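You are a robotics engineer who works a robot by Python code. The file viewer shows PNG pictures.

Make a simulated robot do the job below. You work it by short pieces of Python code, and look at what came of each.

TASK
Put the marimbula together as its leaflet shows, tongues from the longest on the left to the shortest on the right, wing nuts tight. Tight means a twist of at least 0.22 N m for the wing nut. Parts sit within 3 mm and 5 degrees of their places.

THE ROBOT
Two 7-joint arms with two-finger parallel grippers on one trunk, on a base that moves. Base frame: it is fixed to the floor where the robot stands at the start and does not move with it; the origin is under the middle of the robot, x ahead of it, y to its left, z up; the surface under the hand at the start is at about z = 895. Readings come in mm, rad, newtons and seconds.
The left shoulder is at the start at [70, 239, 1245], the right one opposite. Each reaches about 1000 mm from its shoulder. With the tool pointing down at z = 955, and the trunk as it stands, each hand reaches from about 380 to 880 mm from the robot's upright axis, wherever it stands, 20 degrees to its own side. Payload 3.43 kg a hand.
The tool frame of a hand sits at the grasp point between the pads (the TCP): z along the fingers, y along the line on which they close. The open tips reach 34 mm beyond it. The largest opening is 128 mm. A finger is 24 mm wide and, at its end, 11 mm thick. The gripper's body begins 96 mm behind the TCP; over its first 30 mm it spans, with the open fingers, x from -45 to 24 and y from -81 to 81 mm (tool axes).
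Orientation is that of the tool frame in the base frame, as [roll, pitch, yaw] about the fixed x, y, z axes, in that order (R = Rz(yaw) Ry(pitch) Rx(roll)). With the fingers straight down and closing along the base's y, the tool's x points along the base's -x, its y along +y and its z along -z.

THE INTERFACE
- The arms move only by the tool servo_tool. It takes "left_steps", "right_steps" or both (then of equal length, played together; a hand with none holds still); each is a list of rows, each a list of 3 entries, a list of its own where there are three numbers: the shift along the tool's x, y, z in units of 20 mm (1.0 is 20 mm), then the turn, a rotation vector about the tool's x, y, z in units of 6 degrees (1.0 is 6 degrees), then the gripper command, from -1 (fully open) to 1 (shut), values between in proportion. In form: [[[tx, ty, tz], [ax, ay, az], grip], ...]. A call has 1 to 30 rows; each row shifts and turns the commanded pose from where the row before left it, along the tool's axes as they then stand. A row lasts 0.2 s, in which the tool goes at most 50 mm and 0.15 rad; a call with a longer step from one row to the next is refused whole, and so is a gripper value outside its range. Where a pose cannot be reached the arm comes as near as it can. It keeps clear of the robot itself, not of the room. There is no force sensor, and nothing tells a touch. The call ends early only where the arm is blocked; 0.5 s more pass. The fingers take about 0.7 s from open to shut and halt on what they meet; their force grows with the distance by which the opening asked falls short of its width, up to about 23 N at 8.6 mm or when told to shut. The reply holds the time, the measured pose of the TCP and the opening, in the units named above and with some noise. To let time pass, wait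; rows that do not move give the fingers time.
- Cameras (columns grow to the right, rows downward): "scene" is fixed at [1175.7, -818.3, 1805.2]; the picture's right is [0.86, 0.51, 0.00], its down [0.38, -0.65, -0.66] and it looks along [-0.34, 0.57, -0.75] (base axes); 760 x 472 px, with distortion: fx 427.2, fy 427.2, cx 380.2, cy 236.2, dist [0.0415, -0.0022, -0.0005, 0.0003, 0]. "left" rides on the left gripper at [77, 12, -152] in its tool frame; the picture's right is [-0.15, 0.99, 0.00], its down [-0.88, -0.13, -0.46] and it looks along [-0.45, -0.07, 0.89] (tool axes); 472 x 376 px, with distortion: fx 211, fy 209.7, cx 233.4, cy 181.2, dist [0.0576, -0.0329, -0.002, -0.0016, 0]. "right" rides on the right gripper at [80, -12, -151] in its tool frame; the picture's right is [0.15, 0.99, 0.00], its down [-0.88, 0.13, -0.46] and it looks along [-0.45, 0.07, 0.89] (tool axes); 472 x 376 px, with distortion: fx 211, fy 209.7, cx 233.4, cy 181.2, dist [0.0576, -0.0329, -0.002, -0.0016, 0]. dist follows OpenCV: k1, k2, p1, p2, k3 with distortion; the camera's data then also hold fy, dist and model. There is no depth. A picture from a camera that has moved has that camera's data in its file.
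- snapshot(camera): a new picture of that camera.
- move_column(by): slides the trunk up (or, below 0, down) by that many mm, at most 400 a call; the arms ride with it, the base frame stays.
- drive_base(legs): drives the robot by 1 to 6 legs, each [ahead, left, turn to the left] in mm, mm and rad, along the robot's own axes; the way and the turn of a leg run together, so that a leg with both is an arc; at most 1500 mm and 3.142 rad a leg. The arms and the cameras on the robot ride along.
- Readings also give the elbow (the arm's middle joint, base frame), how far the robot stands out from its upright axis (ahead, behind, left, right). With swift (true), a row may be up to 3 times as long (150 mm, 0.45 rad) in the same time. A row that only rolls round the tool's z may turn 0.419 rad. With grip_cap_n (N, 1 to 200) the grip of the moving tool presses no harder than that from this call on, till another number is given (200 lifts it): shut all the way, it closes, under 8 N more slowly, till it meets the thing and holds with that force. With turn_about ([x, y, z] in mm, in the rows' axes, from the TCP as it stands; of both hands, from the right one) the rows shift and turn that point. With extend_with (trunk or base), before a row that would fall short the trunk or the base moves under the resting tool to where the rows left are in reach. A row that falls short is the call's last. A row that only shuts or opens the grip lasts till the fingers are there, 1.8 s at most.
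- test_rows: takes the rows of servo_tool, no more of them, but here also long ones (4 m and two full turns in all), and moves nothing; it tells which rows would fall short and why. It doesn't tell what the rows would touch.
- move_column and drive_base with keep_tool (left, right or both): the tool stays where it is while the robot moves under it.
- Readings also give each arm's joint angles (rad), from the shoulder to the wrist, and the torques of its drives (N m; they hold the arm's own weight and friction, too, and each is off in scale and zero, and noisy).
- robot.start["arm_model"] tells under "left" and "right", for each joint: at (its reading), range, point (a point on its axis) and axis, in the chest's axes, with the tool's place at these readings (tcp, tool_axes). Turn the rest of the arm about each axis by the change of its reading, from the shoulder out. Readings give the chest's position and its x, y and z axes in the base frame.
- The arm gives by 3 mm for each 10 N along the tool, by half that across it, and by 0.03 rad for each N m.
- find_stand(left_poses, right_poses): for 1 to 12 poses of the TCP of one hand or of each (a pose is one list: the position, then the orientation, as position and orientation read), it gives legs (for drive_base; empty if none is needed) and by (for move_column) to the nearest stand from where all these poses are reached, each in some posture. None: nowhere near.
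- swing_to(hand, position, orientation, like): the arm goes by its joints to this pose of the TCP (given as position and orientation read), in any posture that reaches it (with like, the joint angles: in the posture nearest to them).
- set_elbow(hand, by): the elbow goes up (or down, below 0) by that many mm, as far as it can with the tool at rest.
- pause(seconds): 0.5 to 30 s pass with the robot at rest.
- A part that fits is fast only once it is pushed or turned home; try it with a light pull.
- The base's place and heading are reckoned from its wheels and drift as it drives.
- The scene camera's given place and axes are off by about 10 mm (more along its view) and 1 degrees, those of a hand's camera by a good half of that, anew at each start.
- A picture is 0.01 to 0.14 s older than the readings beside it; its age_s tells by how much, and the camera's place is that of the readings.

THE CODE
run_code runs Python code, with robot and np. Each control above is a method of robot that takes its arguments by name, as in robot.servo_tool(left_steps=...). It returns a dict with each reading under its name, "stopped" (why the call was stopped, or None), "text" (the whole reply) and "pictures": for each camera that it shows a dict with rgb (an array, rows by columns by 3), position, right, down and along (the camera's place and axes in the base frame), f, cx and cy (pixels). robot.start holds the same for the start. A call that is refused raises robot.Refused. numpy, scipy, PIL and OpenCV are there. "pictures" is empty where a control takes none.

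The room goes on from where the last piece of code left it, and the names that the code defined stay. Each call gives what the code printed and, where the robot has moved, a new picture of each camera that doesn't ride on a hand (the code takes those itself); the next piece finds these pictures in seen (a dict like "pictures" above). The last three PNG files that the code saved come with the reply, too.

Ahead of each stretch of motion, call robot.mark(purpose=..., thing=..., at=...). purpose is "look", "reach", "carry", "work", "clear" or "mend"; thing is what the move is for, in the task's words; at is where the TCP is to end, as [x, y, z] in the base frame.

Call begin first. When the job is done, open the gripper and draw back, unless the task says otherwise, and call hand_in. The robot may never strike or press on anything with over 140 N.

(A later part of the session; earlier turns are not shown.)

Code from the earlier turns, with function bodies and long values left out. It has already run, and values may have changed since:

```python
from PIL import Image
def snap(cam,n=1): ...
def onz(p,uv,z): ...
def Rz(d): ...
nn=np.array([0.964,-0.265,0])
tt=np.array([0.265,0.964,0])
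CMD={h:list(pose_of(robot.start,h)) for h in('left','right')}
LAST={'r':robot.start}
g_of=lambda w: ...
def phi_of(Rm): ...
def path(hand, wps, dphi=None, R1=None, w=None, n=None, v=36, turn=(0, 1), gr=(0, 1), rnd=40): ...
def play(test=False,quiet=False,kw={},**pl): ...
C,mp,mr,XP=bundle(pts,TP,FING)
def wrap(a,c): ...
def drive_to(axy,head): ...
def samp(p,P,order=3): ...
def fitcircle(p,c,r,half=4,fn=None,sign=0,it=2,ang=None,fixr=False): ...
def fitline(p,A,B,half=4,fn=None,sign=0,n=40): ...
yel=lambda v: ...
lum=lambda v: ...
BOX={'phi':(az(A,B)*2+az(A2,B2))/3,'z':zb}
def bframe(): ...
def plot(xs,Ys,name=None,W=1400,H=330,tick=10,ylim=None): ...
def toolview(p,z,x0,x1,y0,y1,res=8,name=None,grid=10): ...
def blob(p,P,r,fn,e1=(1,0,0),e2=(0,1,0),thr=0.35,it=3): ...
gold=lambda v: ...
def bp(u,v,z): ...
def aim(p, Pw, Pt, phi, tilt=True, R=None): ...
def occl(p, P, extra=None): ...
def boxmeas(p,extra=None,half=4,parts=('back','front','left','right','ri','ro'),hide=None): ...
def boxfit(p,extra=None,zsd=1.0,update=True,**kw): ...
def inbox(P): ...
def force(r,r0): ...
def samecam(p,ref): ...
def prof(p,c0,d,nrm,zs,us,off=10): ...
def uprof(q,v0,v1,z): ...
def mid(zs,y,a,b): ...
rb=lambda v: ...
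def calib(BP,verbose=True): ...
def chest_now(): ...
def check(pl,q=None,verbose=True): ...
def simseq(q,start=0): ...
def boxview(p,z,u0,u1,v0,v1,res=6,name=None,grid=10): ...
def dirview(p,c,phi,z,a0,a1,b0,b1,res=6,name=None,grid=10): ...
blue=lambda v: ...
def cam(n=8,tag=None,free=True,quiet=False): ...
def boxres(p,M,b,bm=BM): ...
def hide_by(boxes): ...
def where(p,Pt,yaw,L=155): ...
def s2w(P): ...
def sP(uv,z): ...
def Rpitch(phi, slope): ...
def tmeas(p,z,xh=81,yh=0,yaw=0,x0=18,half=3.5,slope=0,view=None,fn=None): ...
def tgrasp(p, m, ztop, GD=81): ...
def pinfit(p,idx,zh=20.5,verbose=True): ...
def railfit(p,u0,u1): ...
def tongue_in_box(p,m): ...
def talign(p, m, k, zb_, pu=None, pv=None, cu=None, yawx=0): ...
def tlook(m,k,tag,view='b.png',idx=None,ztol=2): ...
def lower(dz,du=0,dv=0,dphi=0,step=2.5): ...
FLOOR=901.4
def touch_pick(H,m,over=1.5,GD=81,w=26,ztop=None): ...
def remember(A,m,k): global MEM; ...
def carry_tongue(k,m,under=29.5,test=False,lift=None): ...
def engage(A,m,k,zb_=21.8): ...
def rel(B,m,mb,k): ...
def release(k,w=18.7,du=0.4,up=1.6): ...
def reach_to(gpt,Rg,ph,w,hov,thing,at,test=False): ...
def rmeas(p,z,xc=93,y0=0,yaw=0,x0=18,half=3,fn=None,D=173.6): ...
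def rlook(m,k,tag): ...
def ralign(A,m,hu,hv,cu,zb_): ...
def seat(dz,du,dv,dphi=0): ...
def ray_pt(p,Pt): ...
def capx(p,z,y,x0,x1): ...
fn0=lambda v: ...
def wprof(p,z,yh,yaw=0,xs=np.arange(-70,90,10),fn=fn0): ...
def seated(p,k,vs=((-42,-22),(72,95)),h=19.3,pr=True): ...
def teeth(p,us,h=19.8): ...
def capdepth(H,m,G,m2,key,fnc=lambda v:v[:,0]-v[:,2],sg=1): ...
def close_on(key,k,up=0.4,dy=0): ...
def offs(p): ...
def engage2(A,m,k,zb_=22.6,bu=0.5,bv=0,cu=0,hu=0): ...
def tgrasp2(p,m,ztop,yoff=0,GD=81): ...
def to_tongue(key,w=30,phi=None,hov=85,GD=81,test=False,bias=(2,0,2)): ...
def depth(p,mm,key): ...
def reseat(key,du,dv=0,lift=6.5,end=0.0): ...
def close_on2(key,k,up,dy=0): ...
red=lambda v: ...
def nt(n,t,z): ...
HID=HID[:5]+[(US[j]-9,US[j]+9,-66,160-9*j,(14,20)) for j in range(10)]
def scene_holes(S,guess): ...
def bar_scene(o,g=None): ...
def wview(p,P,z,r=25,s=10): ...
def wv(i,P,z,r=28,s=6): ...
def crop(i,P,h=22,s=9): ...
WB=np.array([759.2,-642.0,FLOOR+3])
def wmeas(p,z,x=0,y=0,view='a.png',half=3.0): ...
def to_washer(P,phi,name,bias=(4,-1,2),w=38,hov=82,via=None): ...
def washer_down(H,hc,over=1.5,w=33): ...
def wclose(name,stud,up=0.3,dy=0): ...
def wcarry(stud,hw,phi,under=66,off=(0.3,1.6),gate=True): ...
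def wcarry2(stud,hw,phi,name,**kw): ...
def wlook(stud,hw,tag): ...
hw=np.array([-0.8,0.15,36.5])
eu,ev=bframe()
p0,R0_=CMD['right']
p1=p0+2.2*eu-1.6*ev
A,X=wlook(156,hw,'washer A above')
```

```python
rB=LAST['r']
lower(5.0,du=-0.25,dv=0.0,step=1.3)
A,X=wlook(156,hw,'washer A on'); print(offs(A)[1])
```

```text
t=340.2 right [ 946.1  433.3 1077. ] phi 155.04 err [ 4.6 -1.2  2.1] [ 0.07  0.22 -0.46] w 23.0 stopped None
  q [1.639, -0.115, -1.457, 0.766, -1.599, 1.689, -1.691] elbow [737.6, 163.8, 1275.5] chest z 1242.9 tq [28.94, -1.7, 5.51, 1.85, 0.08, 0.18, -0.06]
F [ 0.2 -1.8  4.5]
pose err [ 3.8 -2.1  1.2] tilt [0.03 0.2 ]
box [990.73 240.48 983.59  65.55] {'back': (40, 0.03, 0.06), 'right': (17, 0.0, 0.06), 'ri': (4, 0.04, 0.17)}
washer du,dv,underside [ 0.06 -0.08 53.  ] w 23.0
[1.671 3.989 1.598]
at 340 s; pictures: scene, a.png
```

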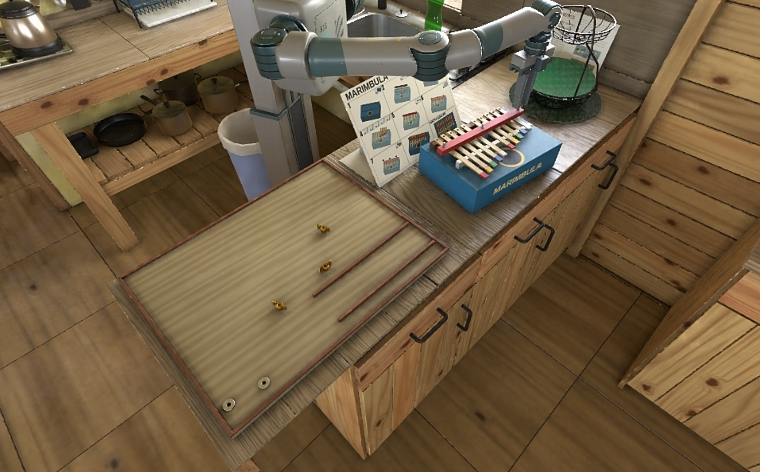

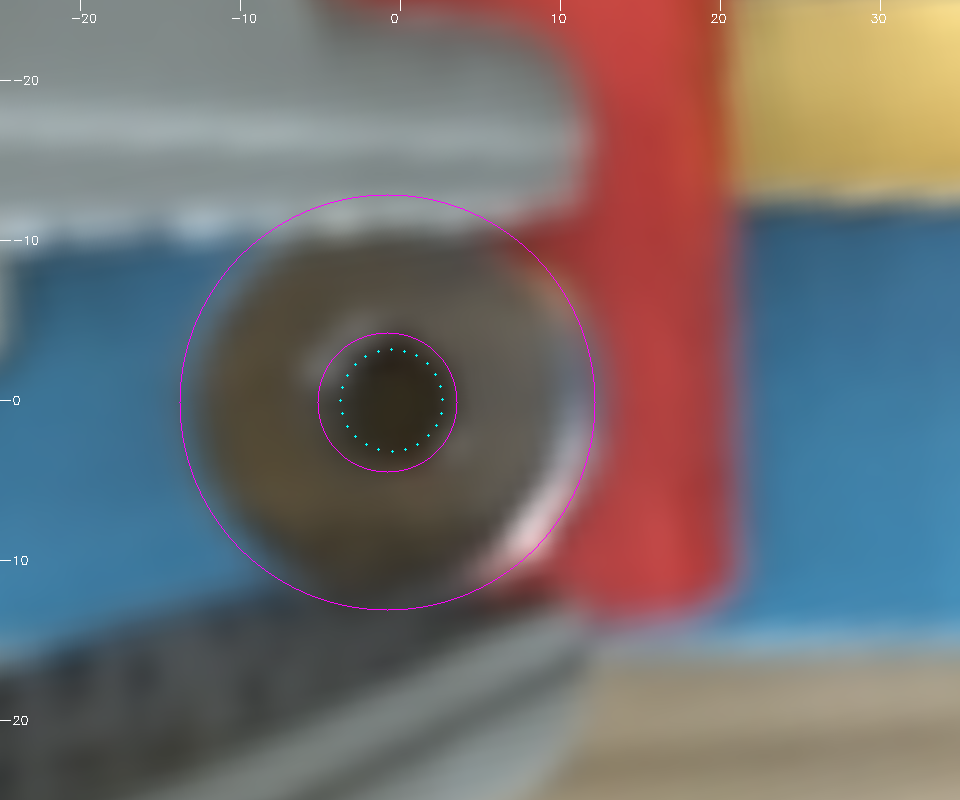

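```python
eu,ev=bframe(); p0,R0_=CMD['right']; p1=p0-0.4*eu-0.45*ev
r=play(right=([(p1,R0_),(p1-[0,0,0.3],R0_),(p1-[0,0,0.8],R0_)],[1.]*3)); print('F',force(r,rB))
A,X=wlook(156,hw,'washer A on'); print(offs(A)[1])
```

```text
t=341.0 right [ 945.8  433.1 1073.7] phi 155.04 err [ 4.8 -1.2 -0.4] [ 0.15  0.12 -0.46] w 23.0 stopped None
  q [1.635, -0.112, -1.459, 0.775, -1.6, 1.686, -1.686] elbow [736.3, 162.2, 1272.0] chest z 1242.9 tq [29.64, -1.59, 6.36, 2.96, 0.58, 0.47, 0.02]
F [ 3.3 -0.9  2.4]
pose err [ 3.4 -1.9 -0.5] tilt [0.12 0.11]
box [989.69 240.68 983.32  65.55] {'back': (39, 0.01, 0.11), 'right': (17, 0.03, 0.06), 'ri': (4, 0.08, 0.18)}
washer du,dv,underside [-0.05  0.05 50.79] w 23.0
[1.966 4.573 0.197]
at 341 s; pictures: scene, a.png
```

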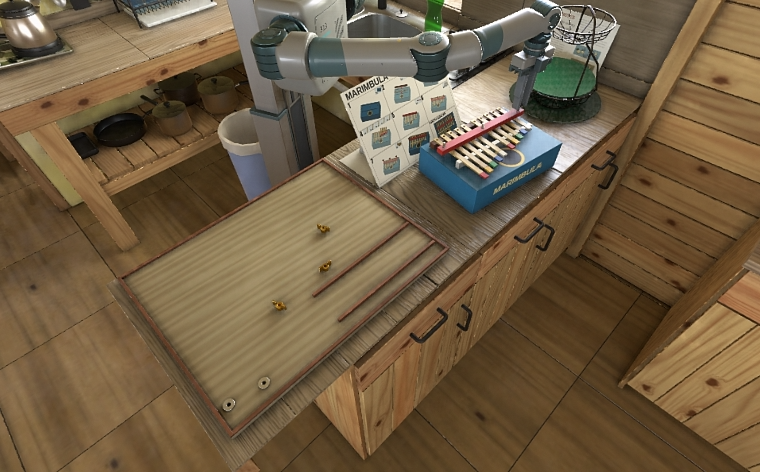

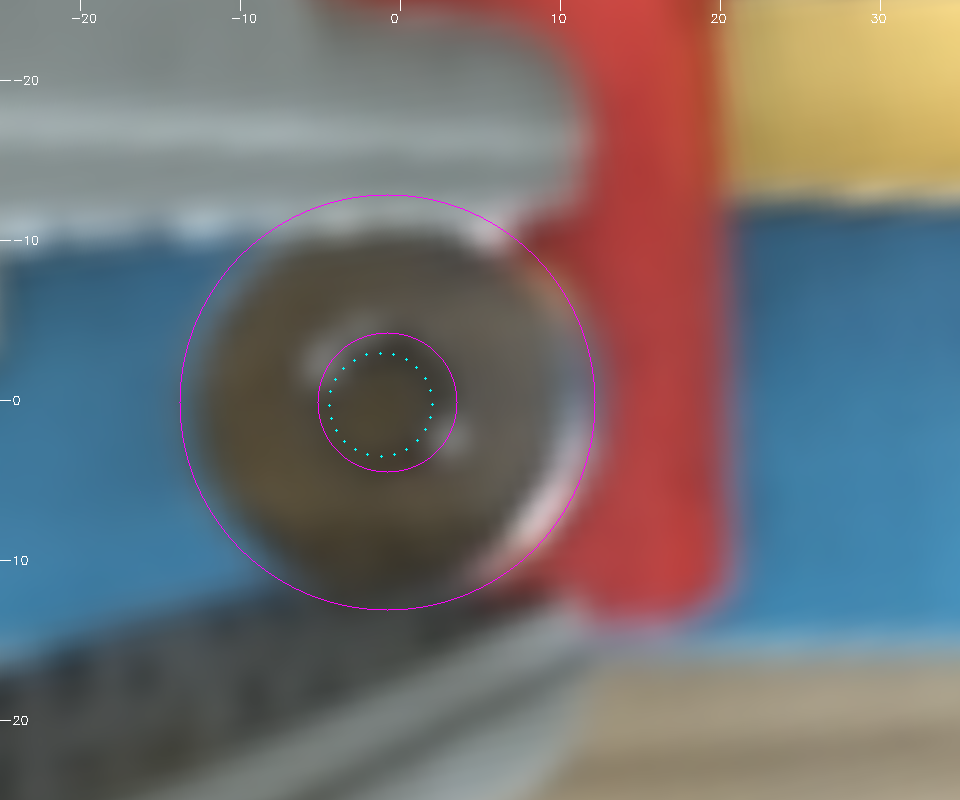

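```python
eu,ev=bframe(); p0,R0_=CMD['right']; p1=p0+0.25*eu+0.5*ev
r=play(right=([(p1-[0,0,z],R0_) for z in(1.5,5,8.5,11.5,13.3)],[1.]*5)); print('F',force(r,rB))
A,X=wlook(156,hw,'washer A down'); print(offs(A)[1])
```

```text
t=342.4 right [ 945.3  433.2 1060.4] phi 155.04 err [ 3.8 -1.1 -0.4] [ 0.15  0.12 -0.46] w 23.0 stopped None
  q [1.618, -0.108, -1.466, 0.785, -1.607, 1.67, -1.681] elbow [736.2, 160.5, 1267.3] chest z 1242.9 tq [30.51, -2.22, 6.67, 2.39, 0.67, 0.6, -0.01]
F [ 3.  -1.5  1.1]
pose err [ 3.1 -1.5 -0.7] tilt [0.12 0.1 ]
box [989.93 241.15 983.36  65.53] {'back': (37, 0.0, 0.07), 'right': (15, 0.01, 0.08), 'ri': (4, -0.0, 0.05)}
washer du,dv,underside [-0.16  0.06 37.22] w 23.0
[ 1.6    4.081 -0.08 ]
at 342 s; pictures: scene, a.png
```

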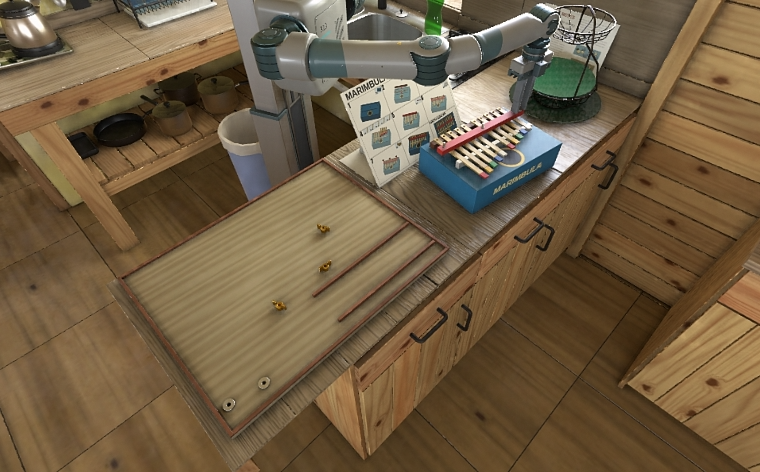

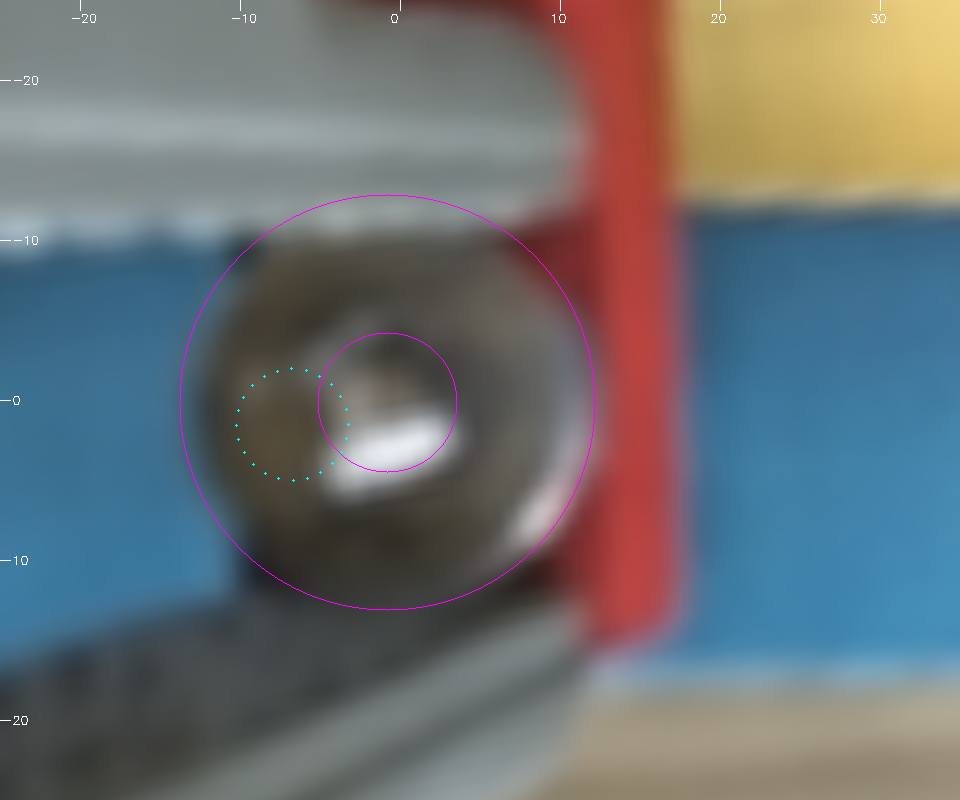

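```python
def wrelease(name,dn=0.7,w=36,top=1102):
    p0,R0_=CMD['right']; g=g_of(w); p1=p0-[0,0,dn]
    robot.mark(purpose='clear',thing=name,at=[float(x) for x in np.r_[p0[:2],top]])
    zs_=[p1[2],p1[2],p1[2],p1[2]+4]+list(np.linspace(p1[2]+4,top,4)[1:])
    r=play(right=([(np.r_[p0[:2],z],R0_) for z in zs_],[1.]+[g]*6))
    Rw=cam(16,tag=name+' released'); boxfit(Rw,None,hide=hide_by(HID)); return Rw
Rw=wrelease('washer (right stud)')
boxview(Rw,BOX['z']+39,156-30,156+30,-25,25,14,'a.png')
Lp=snap('left',4); Image.fromarray(np.clip(Lp['rgb'],0,255).astype('uint8')).resize((944,752),Image.LANCZOS).save('b.png')
print(LAST['r']['text'])
S_=samecam(snap('scene',4),C['S']); P=s2w(onz(S_,np.array([433.,35.]),897)); print('bottle',P.round(0),round(P[:2]@nn[:2]),round(P[:2]@tt[:2]))
```

```text
t=344.5 right [ 945.5  432.5 1100.5] phi 155.04 err [ 4.  -1.8 -1.5] [ 0.15  0.12 -0.46] w 35.8 stopped None
  q [1.676, -0.126, -1.447, 0.74, -1.581, 1.717, -1.705] elbow [733.6, 165.4, 1291.7] chest z 1242.8 tq [31.9, -0.56, 5.82, 1.48, -0.04, 0.24, -0.06]
pose err [ 3.3 -2.  -1.5] tilt [0.12 0.14]
box [989.85 240.5  983.3   65.49] {'back': (43, 0.03, 0.1), 'right': (34, 0.02, 0.14), 'ri': (6, -0.07, 0.46)}
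time_s: 344.5
left_position: [468.5, 731.3, 1223.3]
left_orientation: [3.14, 0.001, -1.437]
left_grip_width: 127.9
left_joint angles: [2.986, 1.484, -2.246, 2.339, -0.953, 2.005, -0.611]
left_joint torques: [4.17, -16.8, 5.07, -3.91, 0.18, -0.08, -0.16]
left_elbow: [244.6, 926.8, 1301.3]
right_position: [945.5, 432.5, 1100.5]
right_orientation: [3.14, -0.003, 2.706]
right_grip_width: 35.8
right_joint angles: [1.676, -0.126, -1.447, 0.74, -1.581, 1.717, -1.705]
right_joint torques: [31.9, -0.56, 5.82, 1.48, -0.04, 0.24, -0.06]
right_elbow: [733.6, 165.4, 1291.7]
right joints allow a turn about the tool's z of: [4.712, -1.222]
trunk travel left (down, up): [-726.0, 214.0]
robot x, y, heading: [229.6, 254.2, 0.124]
stands out: [787.0, 299.0, 743.0, 303.0]
chest position: [234.8, 261.0, 1242.8]
chest axes: [[0.9917, 0.1287, -0.0033], [-0.1287, 0.9917, -0.0024], [0.003, 0.0028, 1.0]]
bottle [ 378. 1033.  896.] 90 1096
at 344 s; pictures: scene, a.png, b.png
```

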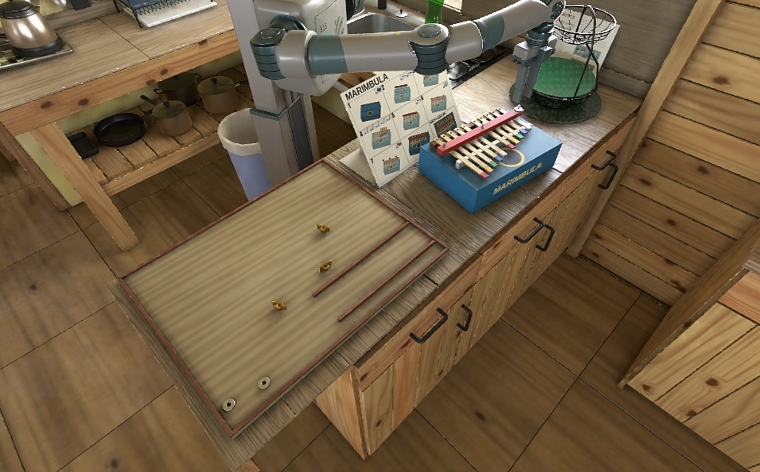

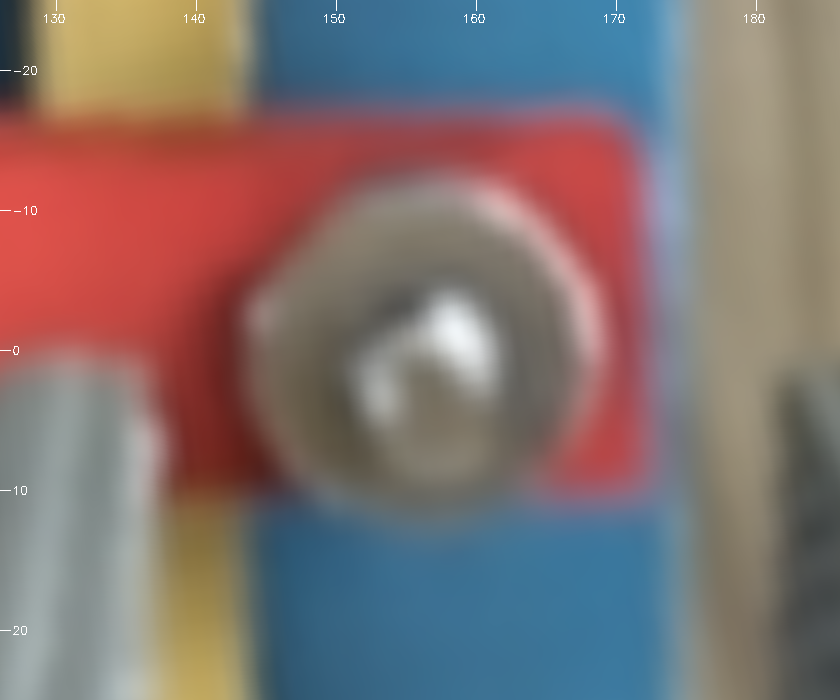

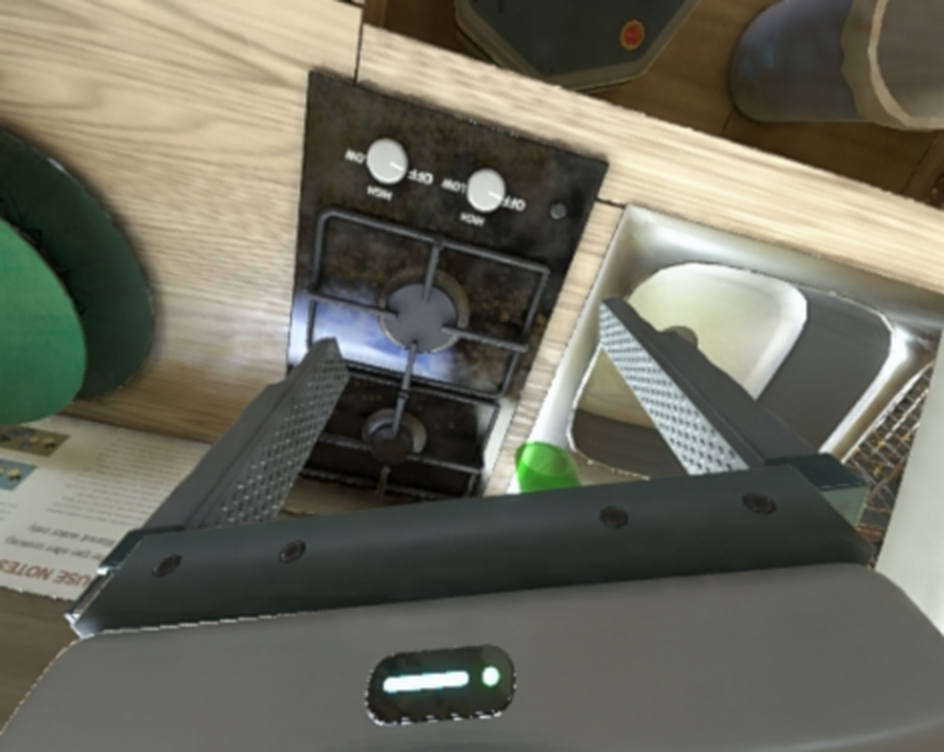

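```python
WC=np.array([725.0,-711.5,FLOOR+3])
robot.mark(purpose='reach',thing='washer (left stud)',at=[float(x) for x in WC+[0,0,37]])
x,y,h=LAST['r']['robot x, y, heading']; STAND1=(x,y,h)
r=drive_to(np.array([x,y])-160*np.array(tt[:2]),np.degrees(h))
D=cam(12,tag='after drive'); 
keep=dict(BOX); b=boxfit(D,None,zsd=2,hide=hide_by(HID)); b=boxfit(D,None,zsd=2,hide=hide_by(HID))
boxview(D,BOX['z']+36,-130,130,-85,85,5,'a.png');
```

```text
base [188.0, 101.7, 0.12] None
t=346.7 right [ 903.8  275.4 1102.1] phi 154.64 err [ 3.  -2.8  0.1] [-0.08  0.04 -0.56] w 35.8 stopped None
  q [1.676, -0.127, -1.449, 0.738, -1.581, 1.719, -1.705] elbow [690.1, 10.2, 1291.5] chest z 1242.8 tq [31.54, 0.98, 5.95, 1.81, -0.12, 0.29, 0.09]
pose err [ 2.7 -2.8 -1.1] tilt [-0.03  0.13]
box [989.81 236.84 983.4   65.26] {'back': (52, 0.0, 0.07), 'left': (33, 0.01, 0.18), 'right': (33, 0.0, 0.14), 'ri': (23, -0.19, 0.15), 'ro': (14, 0.29, 0.09)}
box [989.81 236.84 983.39  65.26] {'back': (52, 0.0, 0.07), 'left': (33, 0.01, 0.17), 'right': (33, 0.0, 0.15), 'ri': (21, -0.22, 0.15), 'ro': (14, 0.29, 0.08)}
at 347 s; pictures: scene, a.png
```

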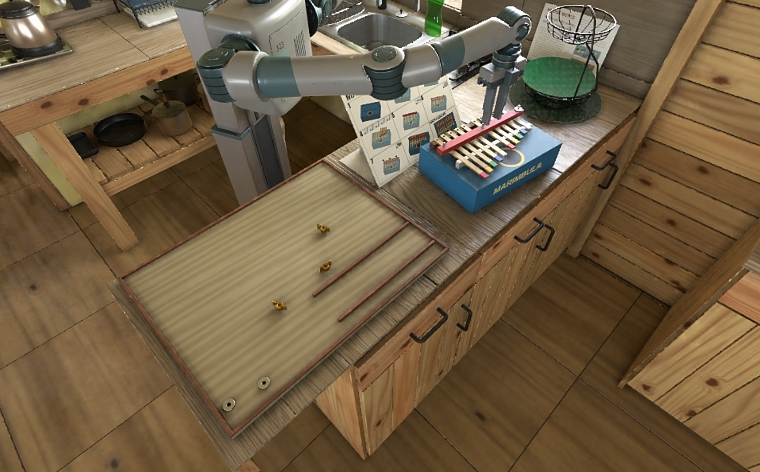

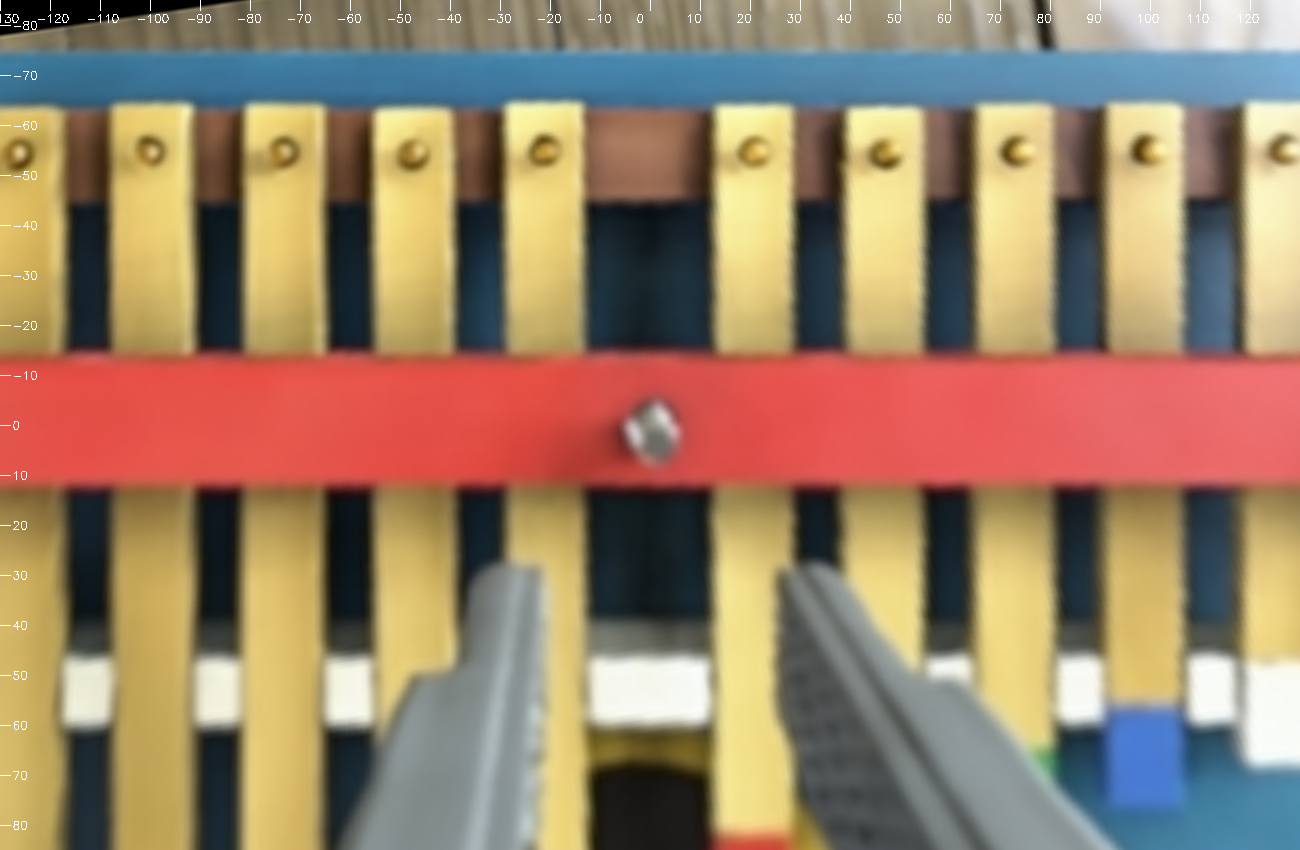

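```python
def T12(P,b0=(989.9,240.5,65.5),b1=(989.8,236.85,65.27)):
    P=np.array(P,float); return Rz(b1[2]-b0[2])@(P-[b0[0],b0[1],0])+[b1[0],b1[1],0]
WC2=T12(WC); WB2=T12(WB); print(WC2,WB2)
def to_washer(P,phi,name,bias=(4,-1,2),w=38,hov=82,via=None):
    p0,R0_=CMD['right']; ub=inbox(p0)[0]
    wps=([np.r_[p0[:2],1100]] if p0[2]<1095 else [])+([bp(min(-215,ub-60),20,1096)] if via is None else via)+[P+[0,0,hov]+bias]
    pl=path('right',wps,dphi=phi-phi_of(R0_),w=w,turn=(0.05,0.95),gr=(0.15,0.8),rnd=45); tr,mg=check(pl)
    if mg<0.08: print('not moved'); return None
    robot.mark(purpose='reach',thing=name,at=[float(x) for x in P+[0,0,37]])
    r=play(right=pl); H=cam(12,tag=name+' hover'); Pe,Re=H['tool']; ht=Re.T@(P-Pe); print(ht.round(1))
    return H,wmeas(H,ht[2],ht[0],ht[1])
res=to_washer(WC2,75,'washer (left stud)',bias=(5,-1,2),w=36)
if res: H,hc=res; Image.fromarray(toolview(H,hc[2],-50,60,-60,70,7)).save('b.png')
```

```text
[ 721.081 -714.079  904.4  ] [ 755.559 -644.717  904.4  ]
rows 31 end q [ 1.44  1.39 -1.44  0.76 -1.59  1.56 -1.82] margin J6 0.25 max step 0.18 elbow z 1229.0 1286.0
t=354.7 right [ 719.7 -717.2  987.9] phi 74.66 err [-6.4 -2.1 -0.5] [-0.06  0.23 -0.34] w 35.8 stopped None
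  q [1.428, 1.414, -1.44, 0.803, -1.581, 1.548, -1.791] elbow [440.3, -529.8, 1231.8] chest z 1242.8 tq [11.57, 2.72, 6.72, 2.06, -0.25, 0.29, 0.03]
pose err [-5.8 -3.  -1. ] tilt [-0.04  0.14]
[ 4.2 -0.1 83. ]
hole [ 2.71 -1.09 83.02] 3.4
at 355 s; pictures: scene, a.png, b.png
```

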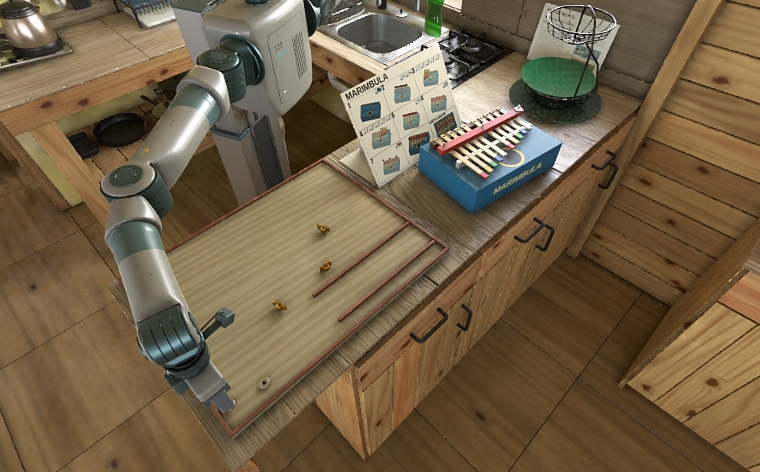

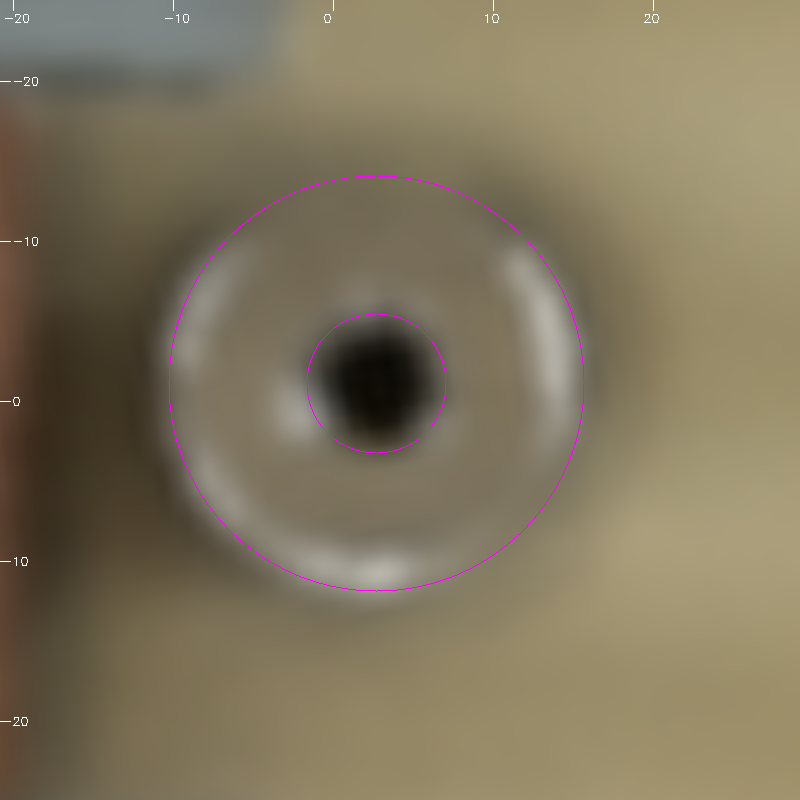

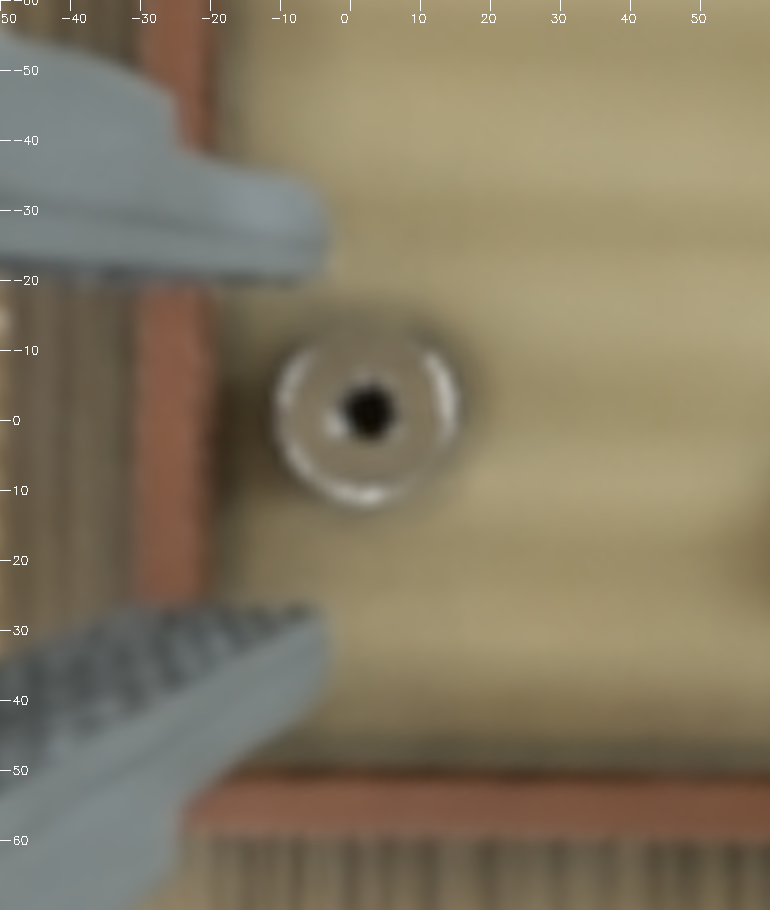

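```python
G,hc2=washer_down(H,hc,over=1.8,w=31)
if G['tool'][0][2]<942.3 and abs(hc2[0])<4 and abs(hc2[1])<3:
    Gg,hw=wclose('washer (left stud)',-156,up=0.0,dy=0.5*(hc2[1]-0.3))
```

```text
rows 6 end q [ 1.32  1.39 -1.47  0.78 -1.5   1.44 -1.8 ] margin J6 0.47 max step 0.04 elbow z 1217.0 1228.0
t=356.2 right [ 719.6 -712.4  940.8] phi 74.66 err [-5.7 -0.2  0.7] [ 0.2  -0.08 -0.34] w 30.3 stopped None
  q [1.311, 1.408, -1.459, 0.806, -1.494, 1.435, -1.789] elbow [436.8, -530.2, 1218.5] chest z 1242.9 tq [8.77, 5.39, 5.44, 1.02, -0.02, 0.69, 0.01]
pose err [-6.5 -1.2  0.8] tilt [ 0.21 -0.21]
F [4.3 0.4 2.7] held back 1.8 tcp z 940.9
hole [-0.94  0.62 36.5 ] 3.52
t=357.0 right [ 719.1 -712.3  940.8] phi 74.66 err [-6.3 -0.1  0.7] [ 0.09 -0.05 -0.34] w 23.2 stopped None
  q [1.311, 1.408, -1.459, 0.806, -1.496, 1.433, -1.789] elbow [436.8, -530.2, 1218.5] chest z 1243.0 tq [9.91, 5.23, 5.03, 0.87, 0.05, 0.35, 0.07]
pose err [-7.2 -1.1  0.8] tilt [ 0.11 -0.19]
hole [-0.81  0.42 36.5 ] 3.52
at 357 s; pictures: scene, a.png, c.png
```

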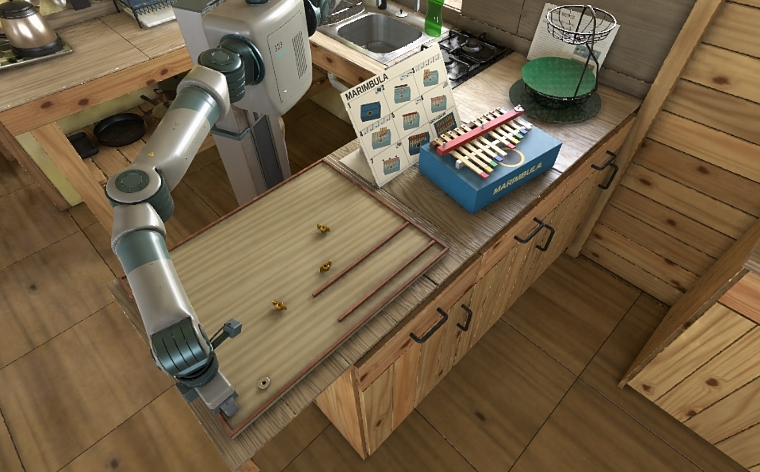

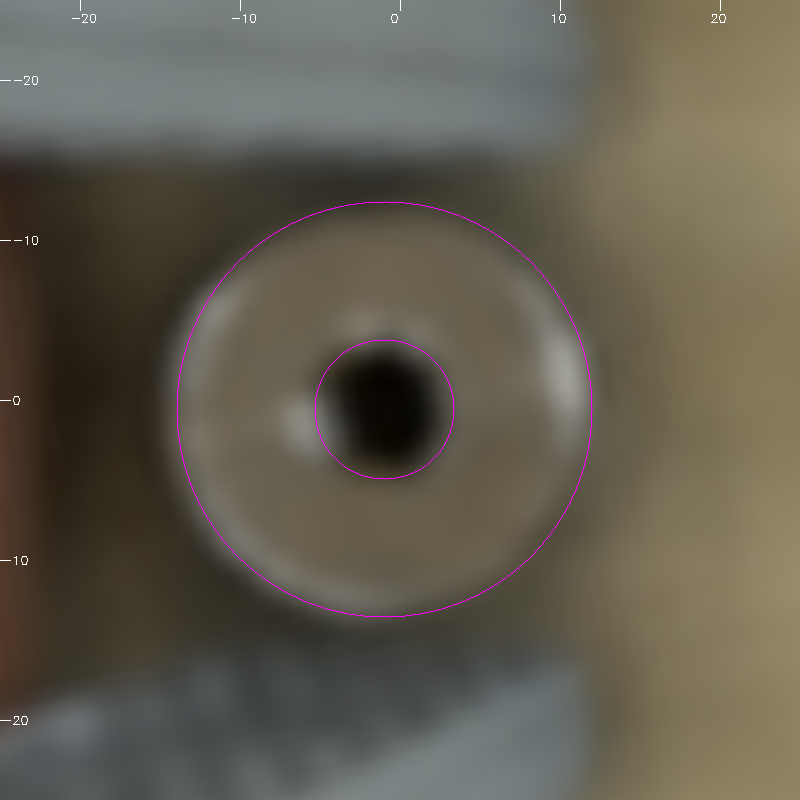

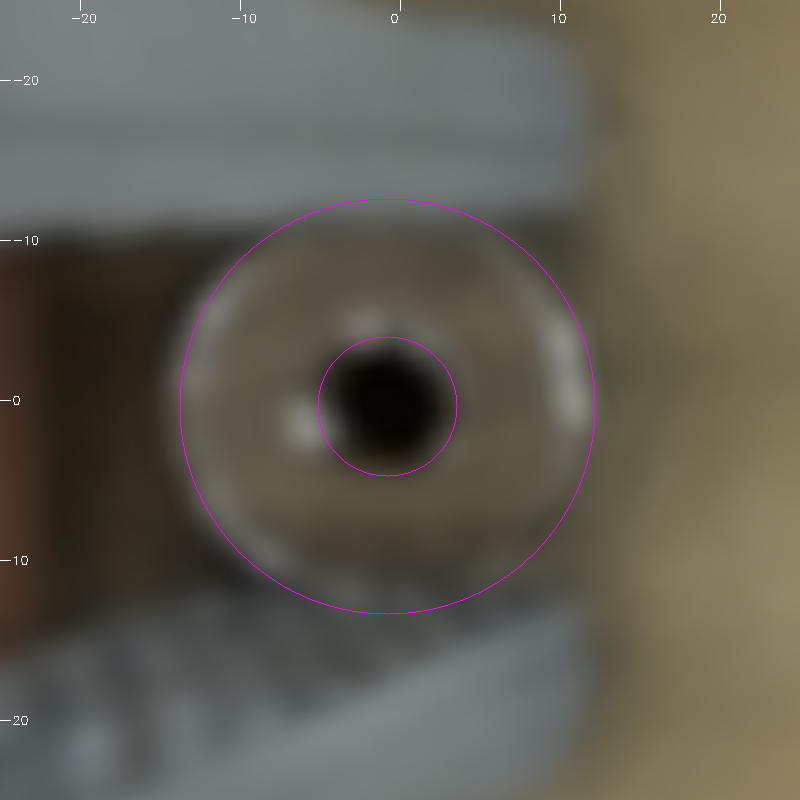

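```python
hw=np.array([hw[0]-0.25,hw[1]-0.29,36.5])
pl,mg=wcarry(-156,hw,155.6,under=62,off=(0.3,0.2))
if mg>0.08:
    r=play(right=pl); A,X=wlook(-156,hw,'washer C over')
    Image.fromarray(np.clip(A['rgb'],0,255).astype('uint8')).resize((944,752),Image.LANCZOS).save('b.png')
```

```text
rows 29 end q [ 1.61  0.31 -1.41  1.54 -1.53  1.74 -1.36] margin J6 0.23 max step 0.16 elbow z 1219.0 1276.0
t=364.0 right [ 815.3  143.  1086.2] phi 155.16 err [ 1.1 -2.5  0.3] [-0.23 -0.02 -0.44] w 23.4 stopped None
  q [1.656, 0.319, -1.48, 1.553, -1.494, 1.691, -1.342] elbow [711.4, -178.8, 1284.6] chest z 1242.0 tq [28.35, -0.66, 9.46, 1.0, -0.02, 0.28, -0.09]
pose err [ 0.9 -3.5 -0.3] tilt [-0.21  0.05]
box [989.53 235.92 983.64  65.37] {'back': (43, 0.01, 0.12), 'left': (13, -0.04, 0.15), 'right': (7, -0.03, 0.26), 'ri': (4, 0.05, 0.21)}
washer du,dv,underside [-2.07  1.68 62.42] w 23.4
at 364 s; pictures: scene, a.png, b.png
```

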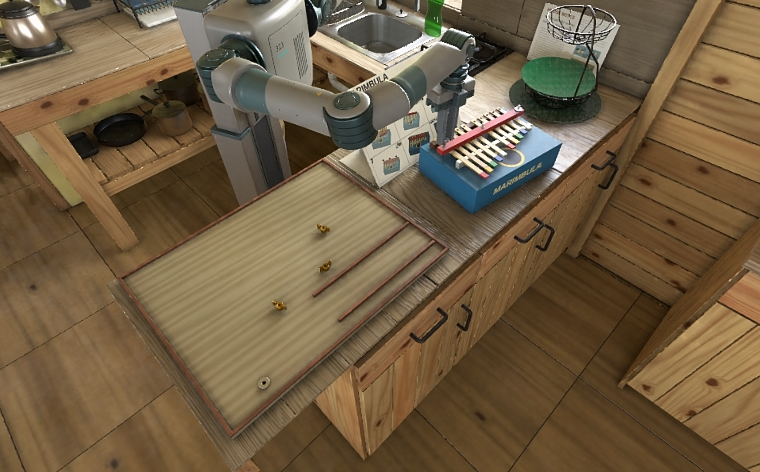

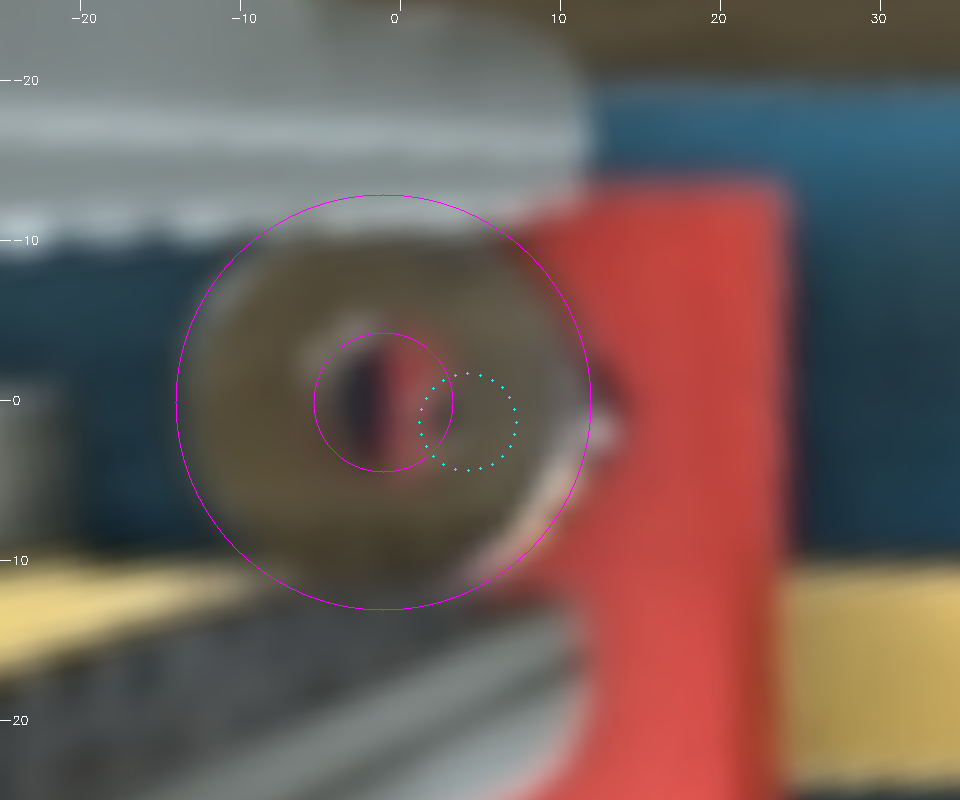

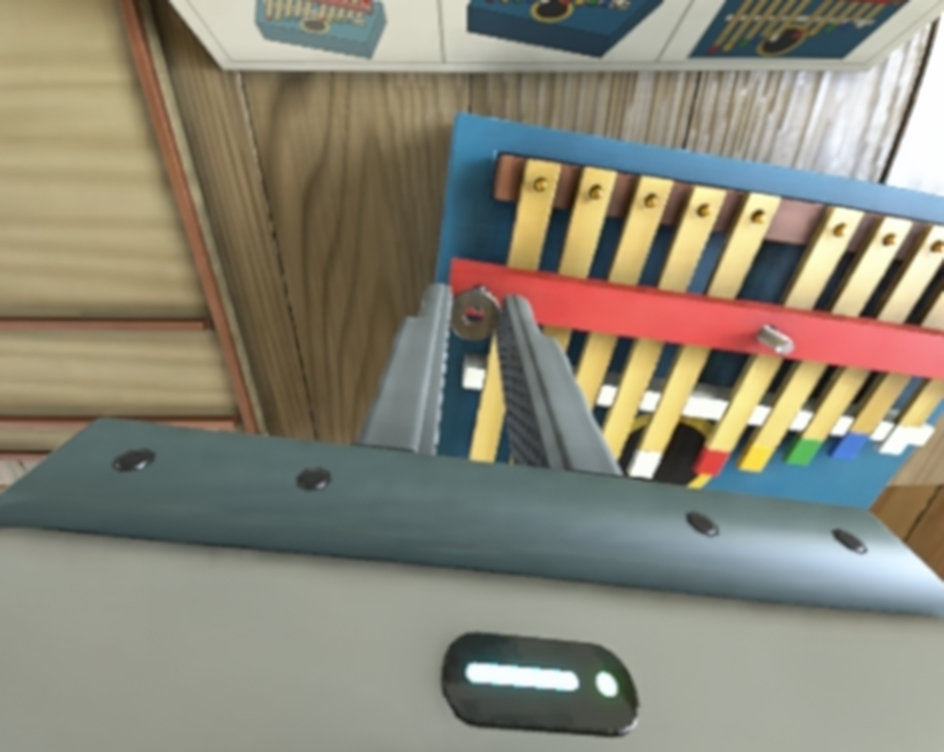

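```python
eu,ev=bframe(); p0,R0_=CMD['right']; p1=p0+1.6*eu-1.45*ev
r=play(right=([(p1-[0,0,z],R0_) for z in(1.2,3.5,5.0)],[1.]*3))
A,X=wlook(-156,hw,'washer C above')
```

```text
t=364.9 right [ 814.5  145.3 1080.8] phi 155.16 err [ 0.9 -2.3 -0.1] [-0.23 -0.02 -0.44] w 23.4 stopped None
  q [1.651, 0.318, -1.484, 1.555, -1.499, 1.686, -1.339] elbow [712.8, -180.9, 1277.6] chest z 1242.0 tq [28.23, -0.3, 9.49, 1.16, -0.19, 0.15, 0.02]
pose err [ 0.5 -2.8 -0.5] tilt [-0.26 -0.02]
box [989.4  237.26 983.66  65.33] {'back': (42, 0.01, 0.11), 'left': (12, 0.02, 0.13), 'right': (6, -0.03, 0.13)}
washer du,dv,underside [-1.23  0.44 57.22] w 23.4
at 365 s; pictures: scene, a.png
```

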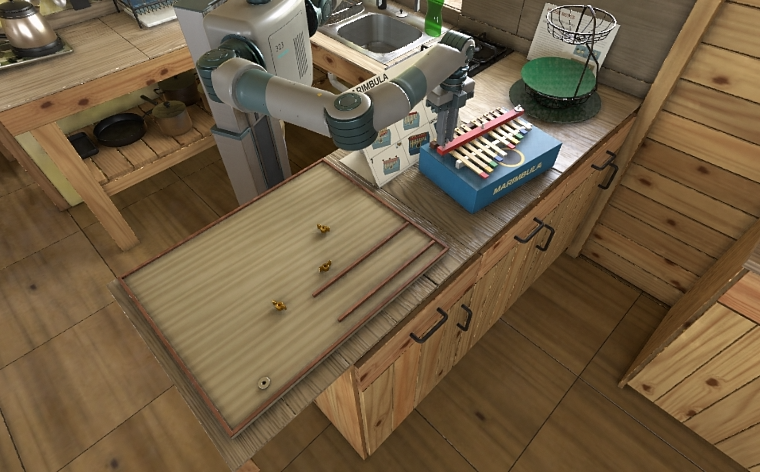

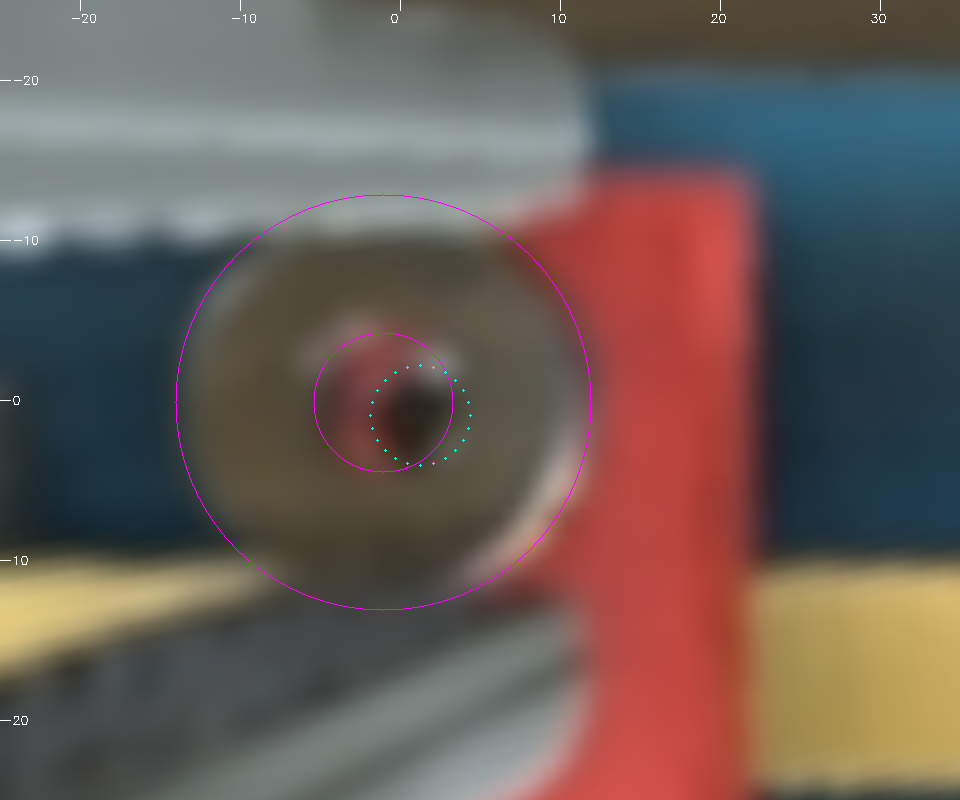

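```python
lower(1.8,du=1.0,dv=-0.45)
A,X=wlook(-156,hw,'washer C above')
```

```text
t=365.6 right [ 815.5  145.1 1077.9] phi 155.16 err [ 1.9 -3.6 -1.2] [-0.23 -0.02 -0.44] w 23.4 stopped None
  q [1.646, 0.316, -1.485, 1.553, -1.504, 1.682, -1.339] elbow [708.0, -175.7, 1276.4] chest z 1242.0 tq [28.95, -0.69, 9.51, 1.16, -0.14, 0.18, 0.05]
F [ 0.1 -0.4 -0.9]
pose err [ 2.  -3.8 -1.3] tilt [-0.2  -0.01]
box [990.25 236.6  984.22  65.38] {'back': (42, 0.02, 0.12), 'left': (12, -0.04, 0.12), 'right': (6, 0.06, 0.18), 'ri': (5, 0.17, 0.19)}
washer du,dv,underside [-0.11  0.51 54.11] w 23.4
at 366 s; pictures: scene, a.png
```

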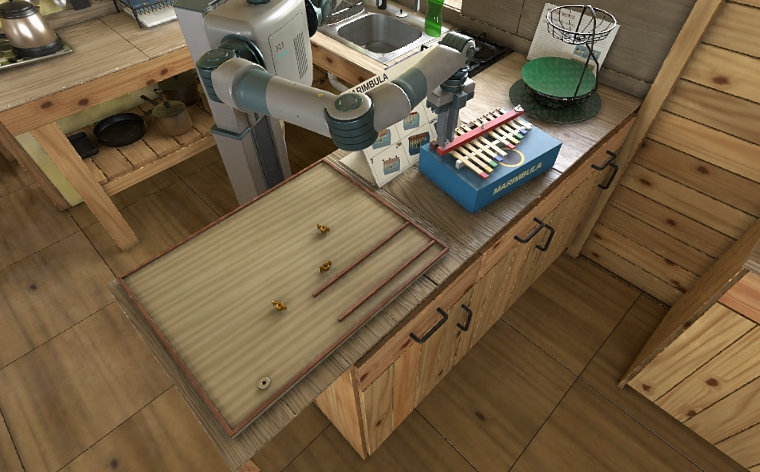

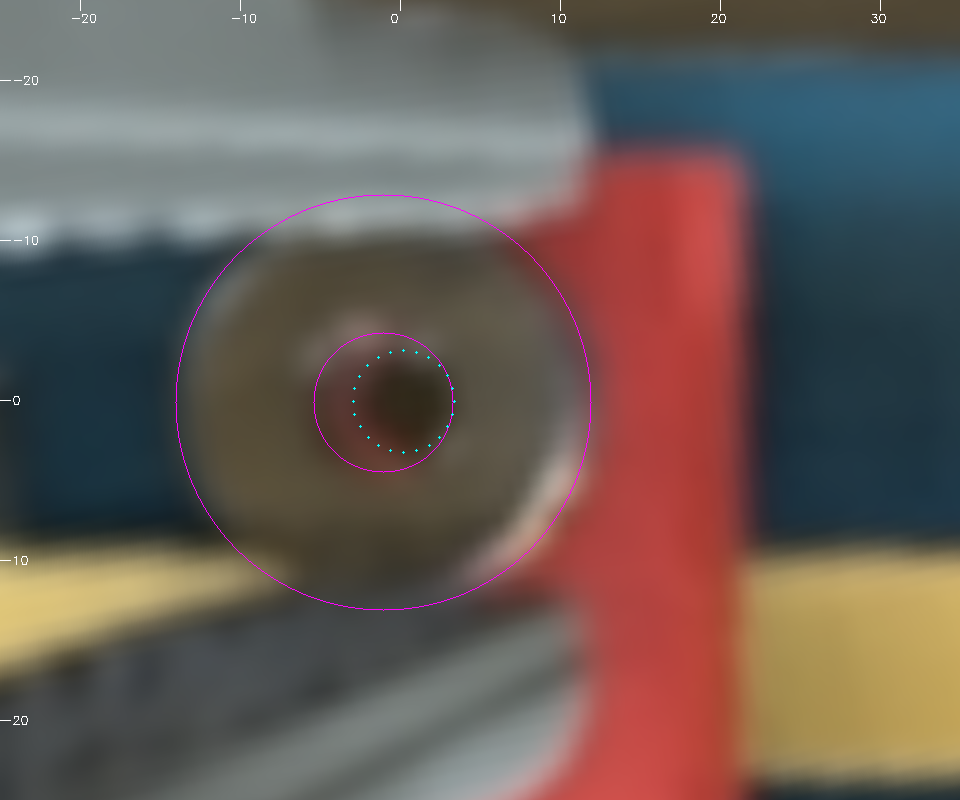

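```python
rB=LAST['r']
seat(4.5,0.05,-0.5)
A,X=wlook(-156,hw,'washer C on')
```

```text
t=366.8 right [ 815.7  145.6 1074.3] phi 155.16 err [ 2.6 -3.3 -0.3] [-0.21 -0.09 -0.44] w 23.4 stopped None
  q [1.642, 0.314, -1.489, 1.553, -1.508, 1.679, -1.337] elbow [712.8, -175.5, 1274.6] chest z 1242.0 tq [28.44, -2.39, 9.26, 1.61, -0.01, -0.14, -0.04]
F [ 0.5 -2.5  1.2]
pose err [ 2.2 -2.8 -0.7] tilt [-0.2  -0.01]
box [990.03 237.3  984.37  65.4 ] {'back': (41, 0.01, 0.1), 'left': (12, -0.04, 0.13), 'right': (6, 0.02, 0.1), 'ri': (4, 0.23, 0.1)}
washer du,dv,underside [ 0.4   0.2  50.07] w 23.4
at 367 s; pictures: scene, a.png
```

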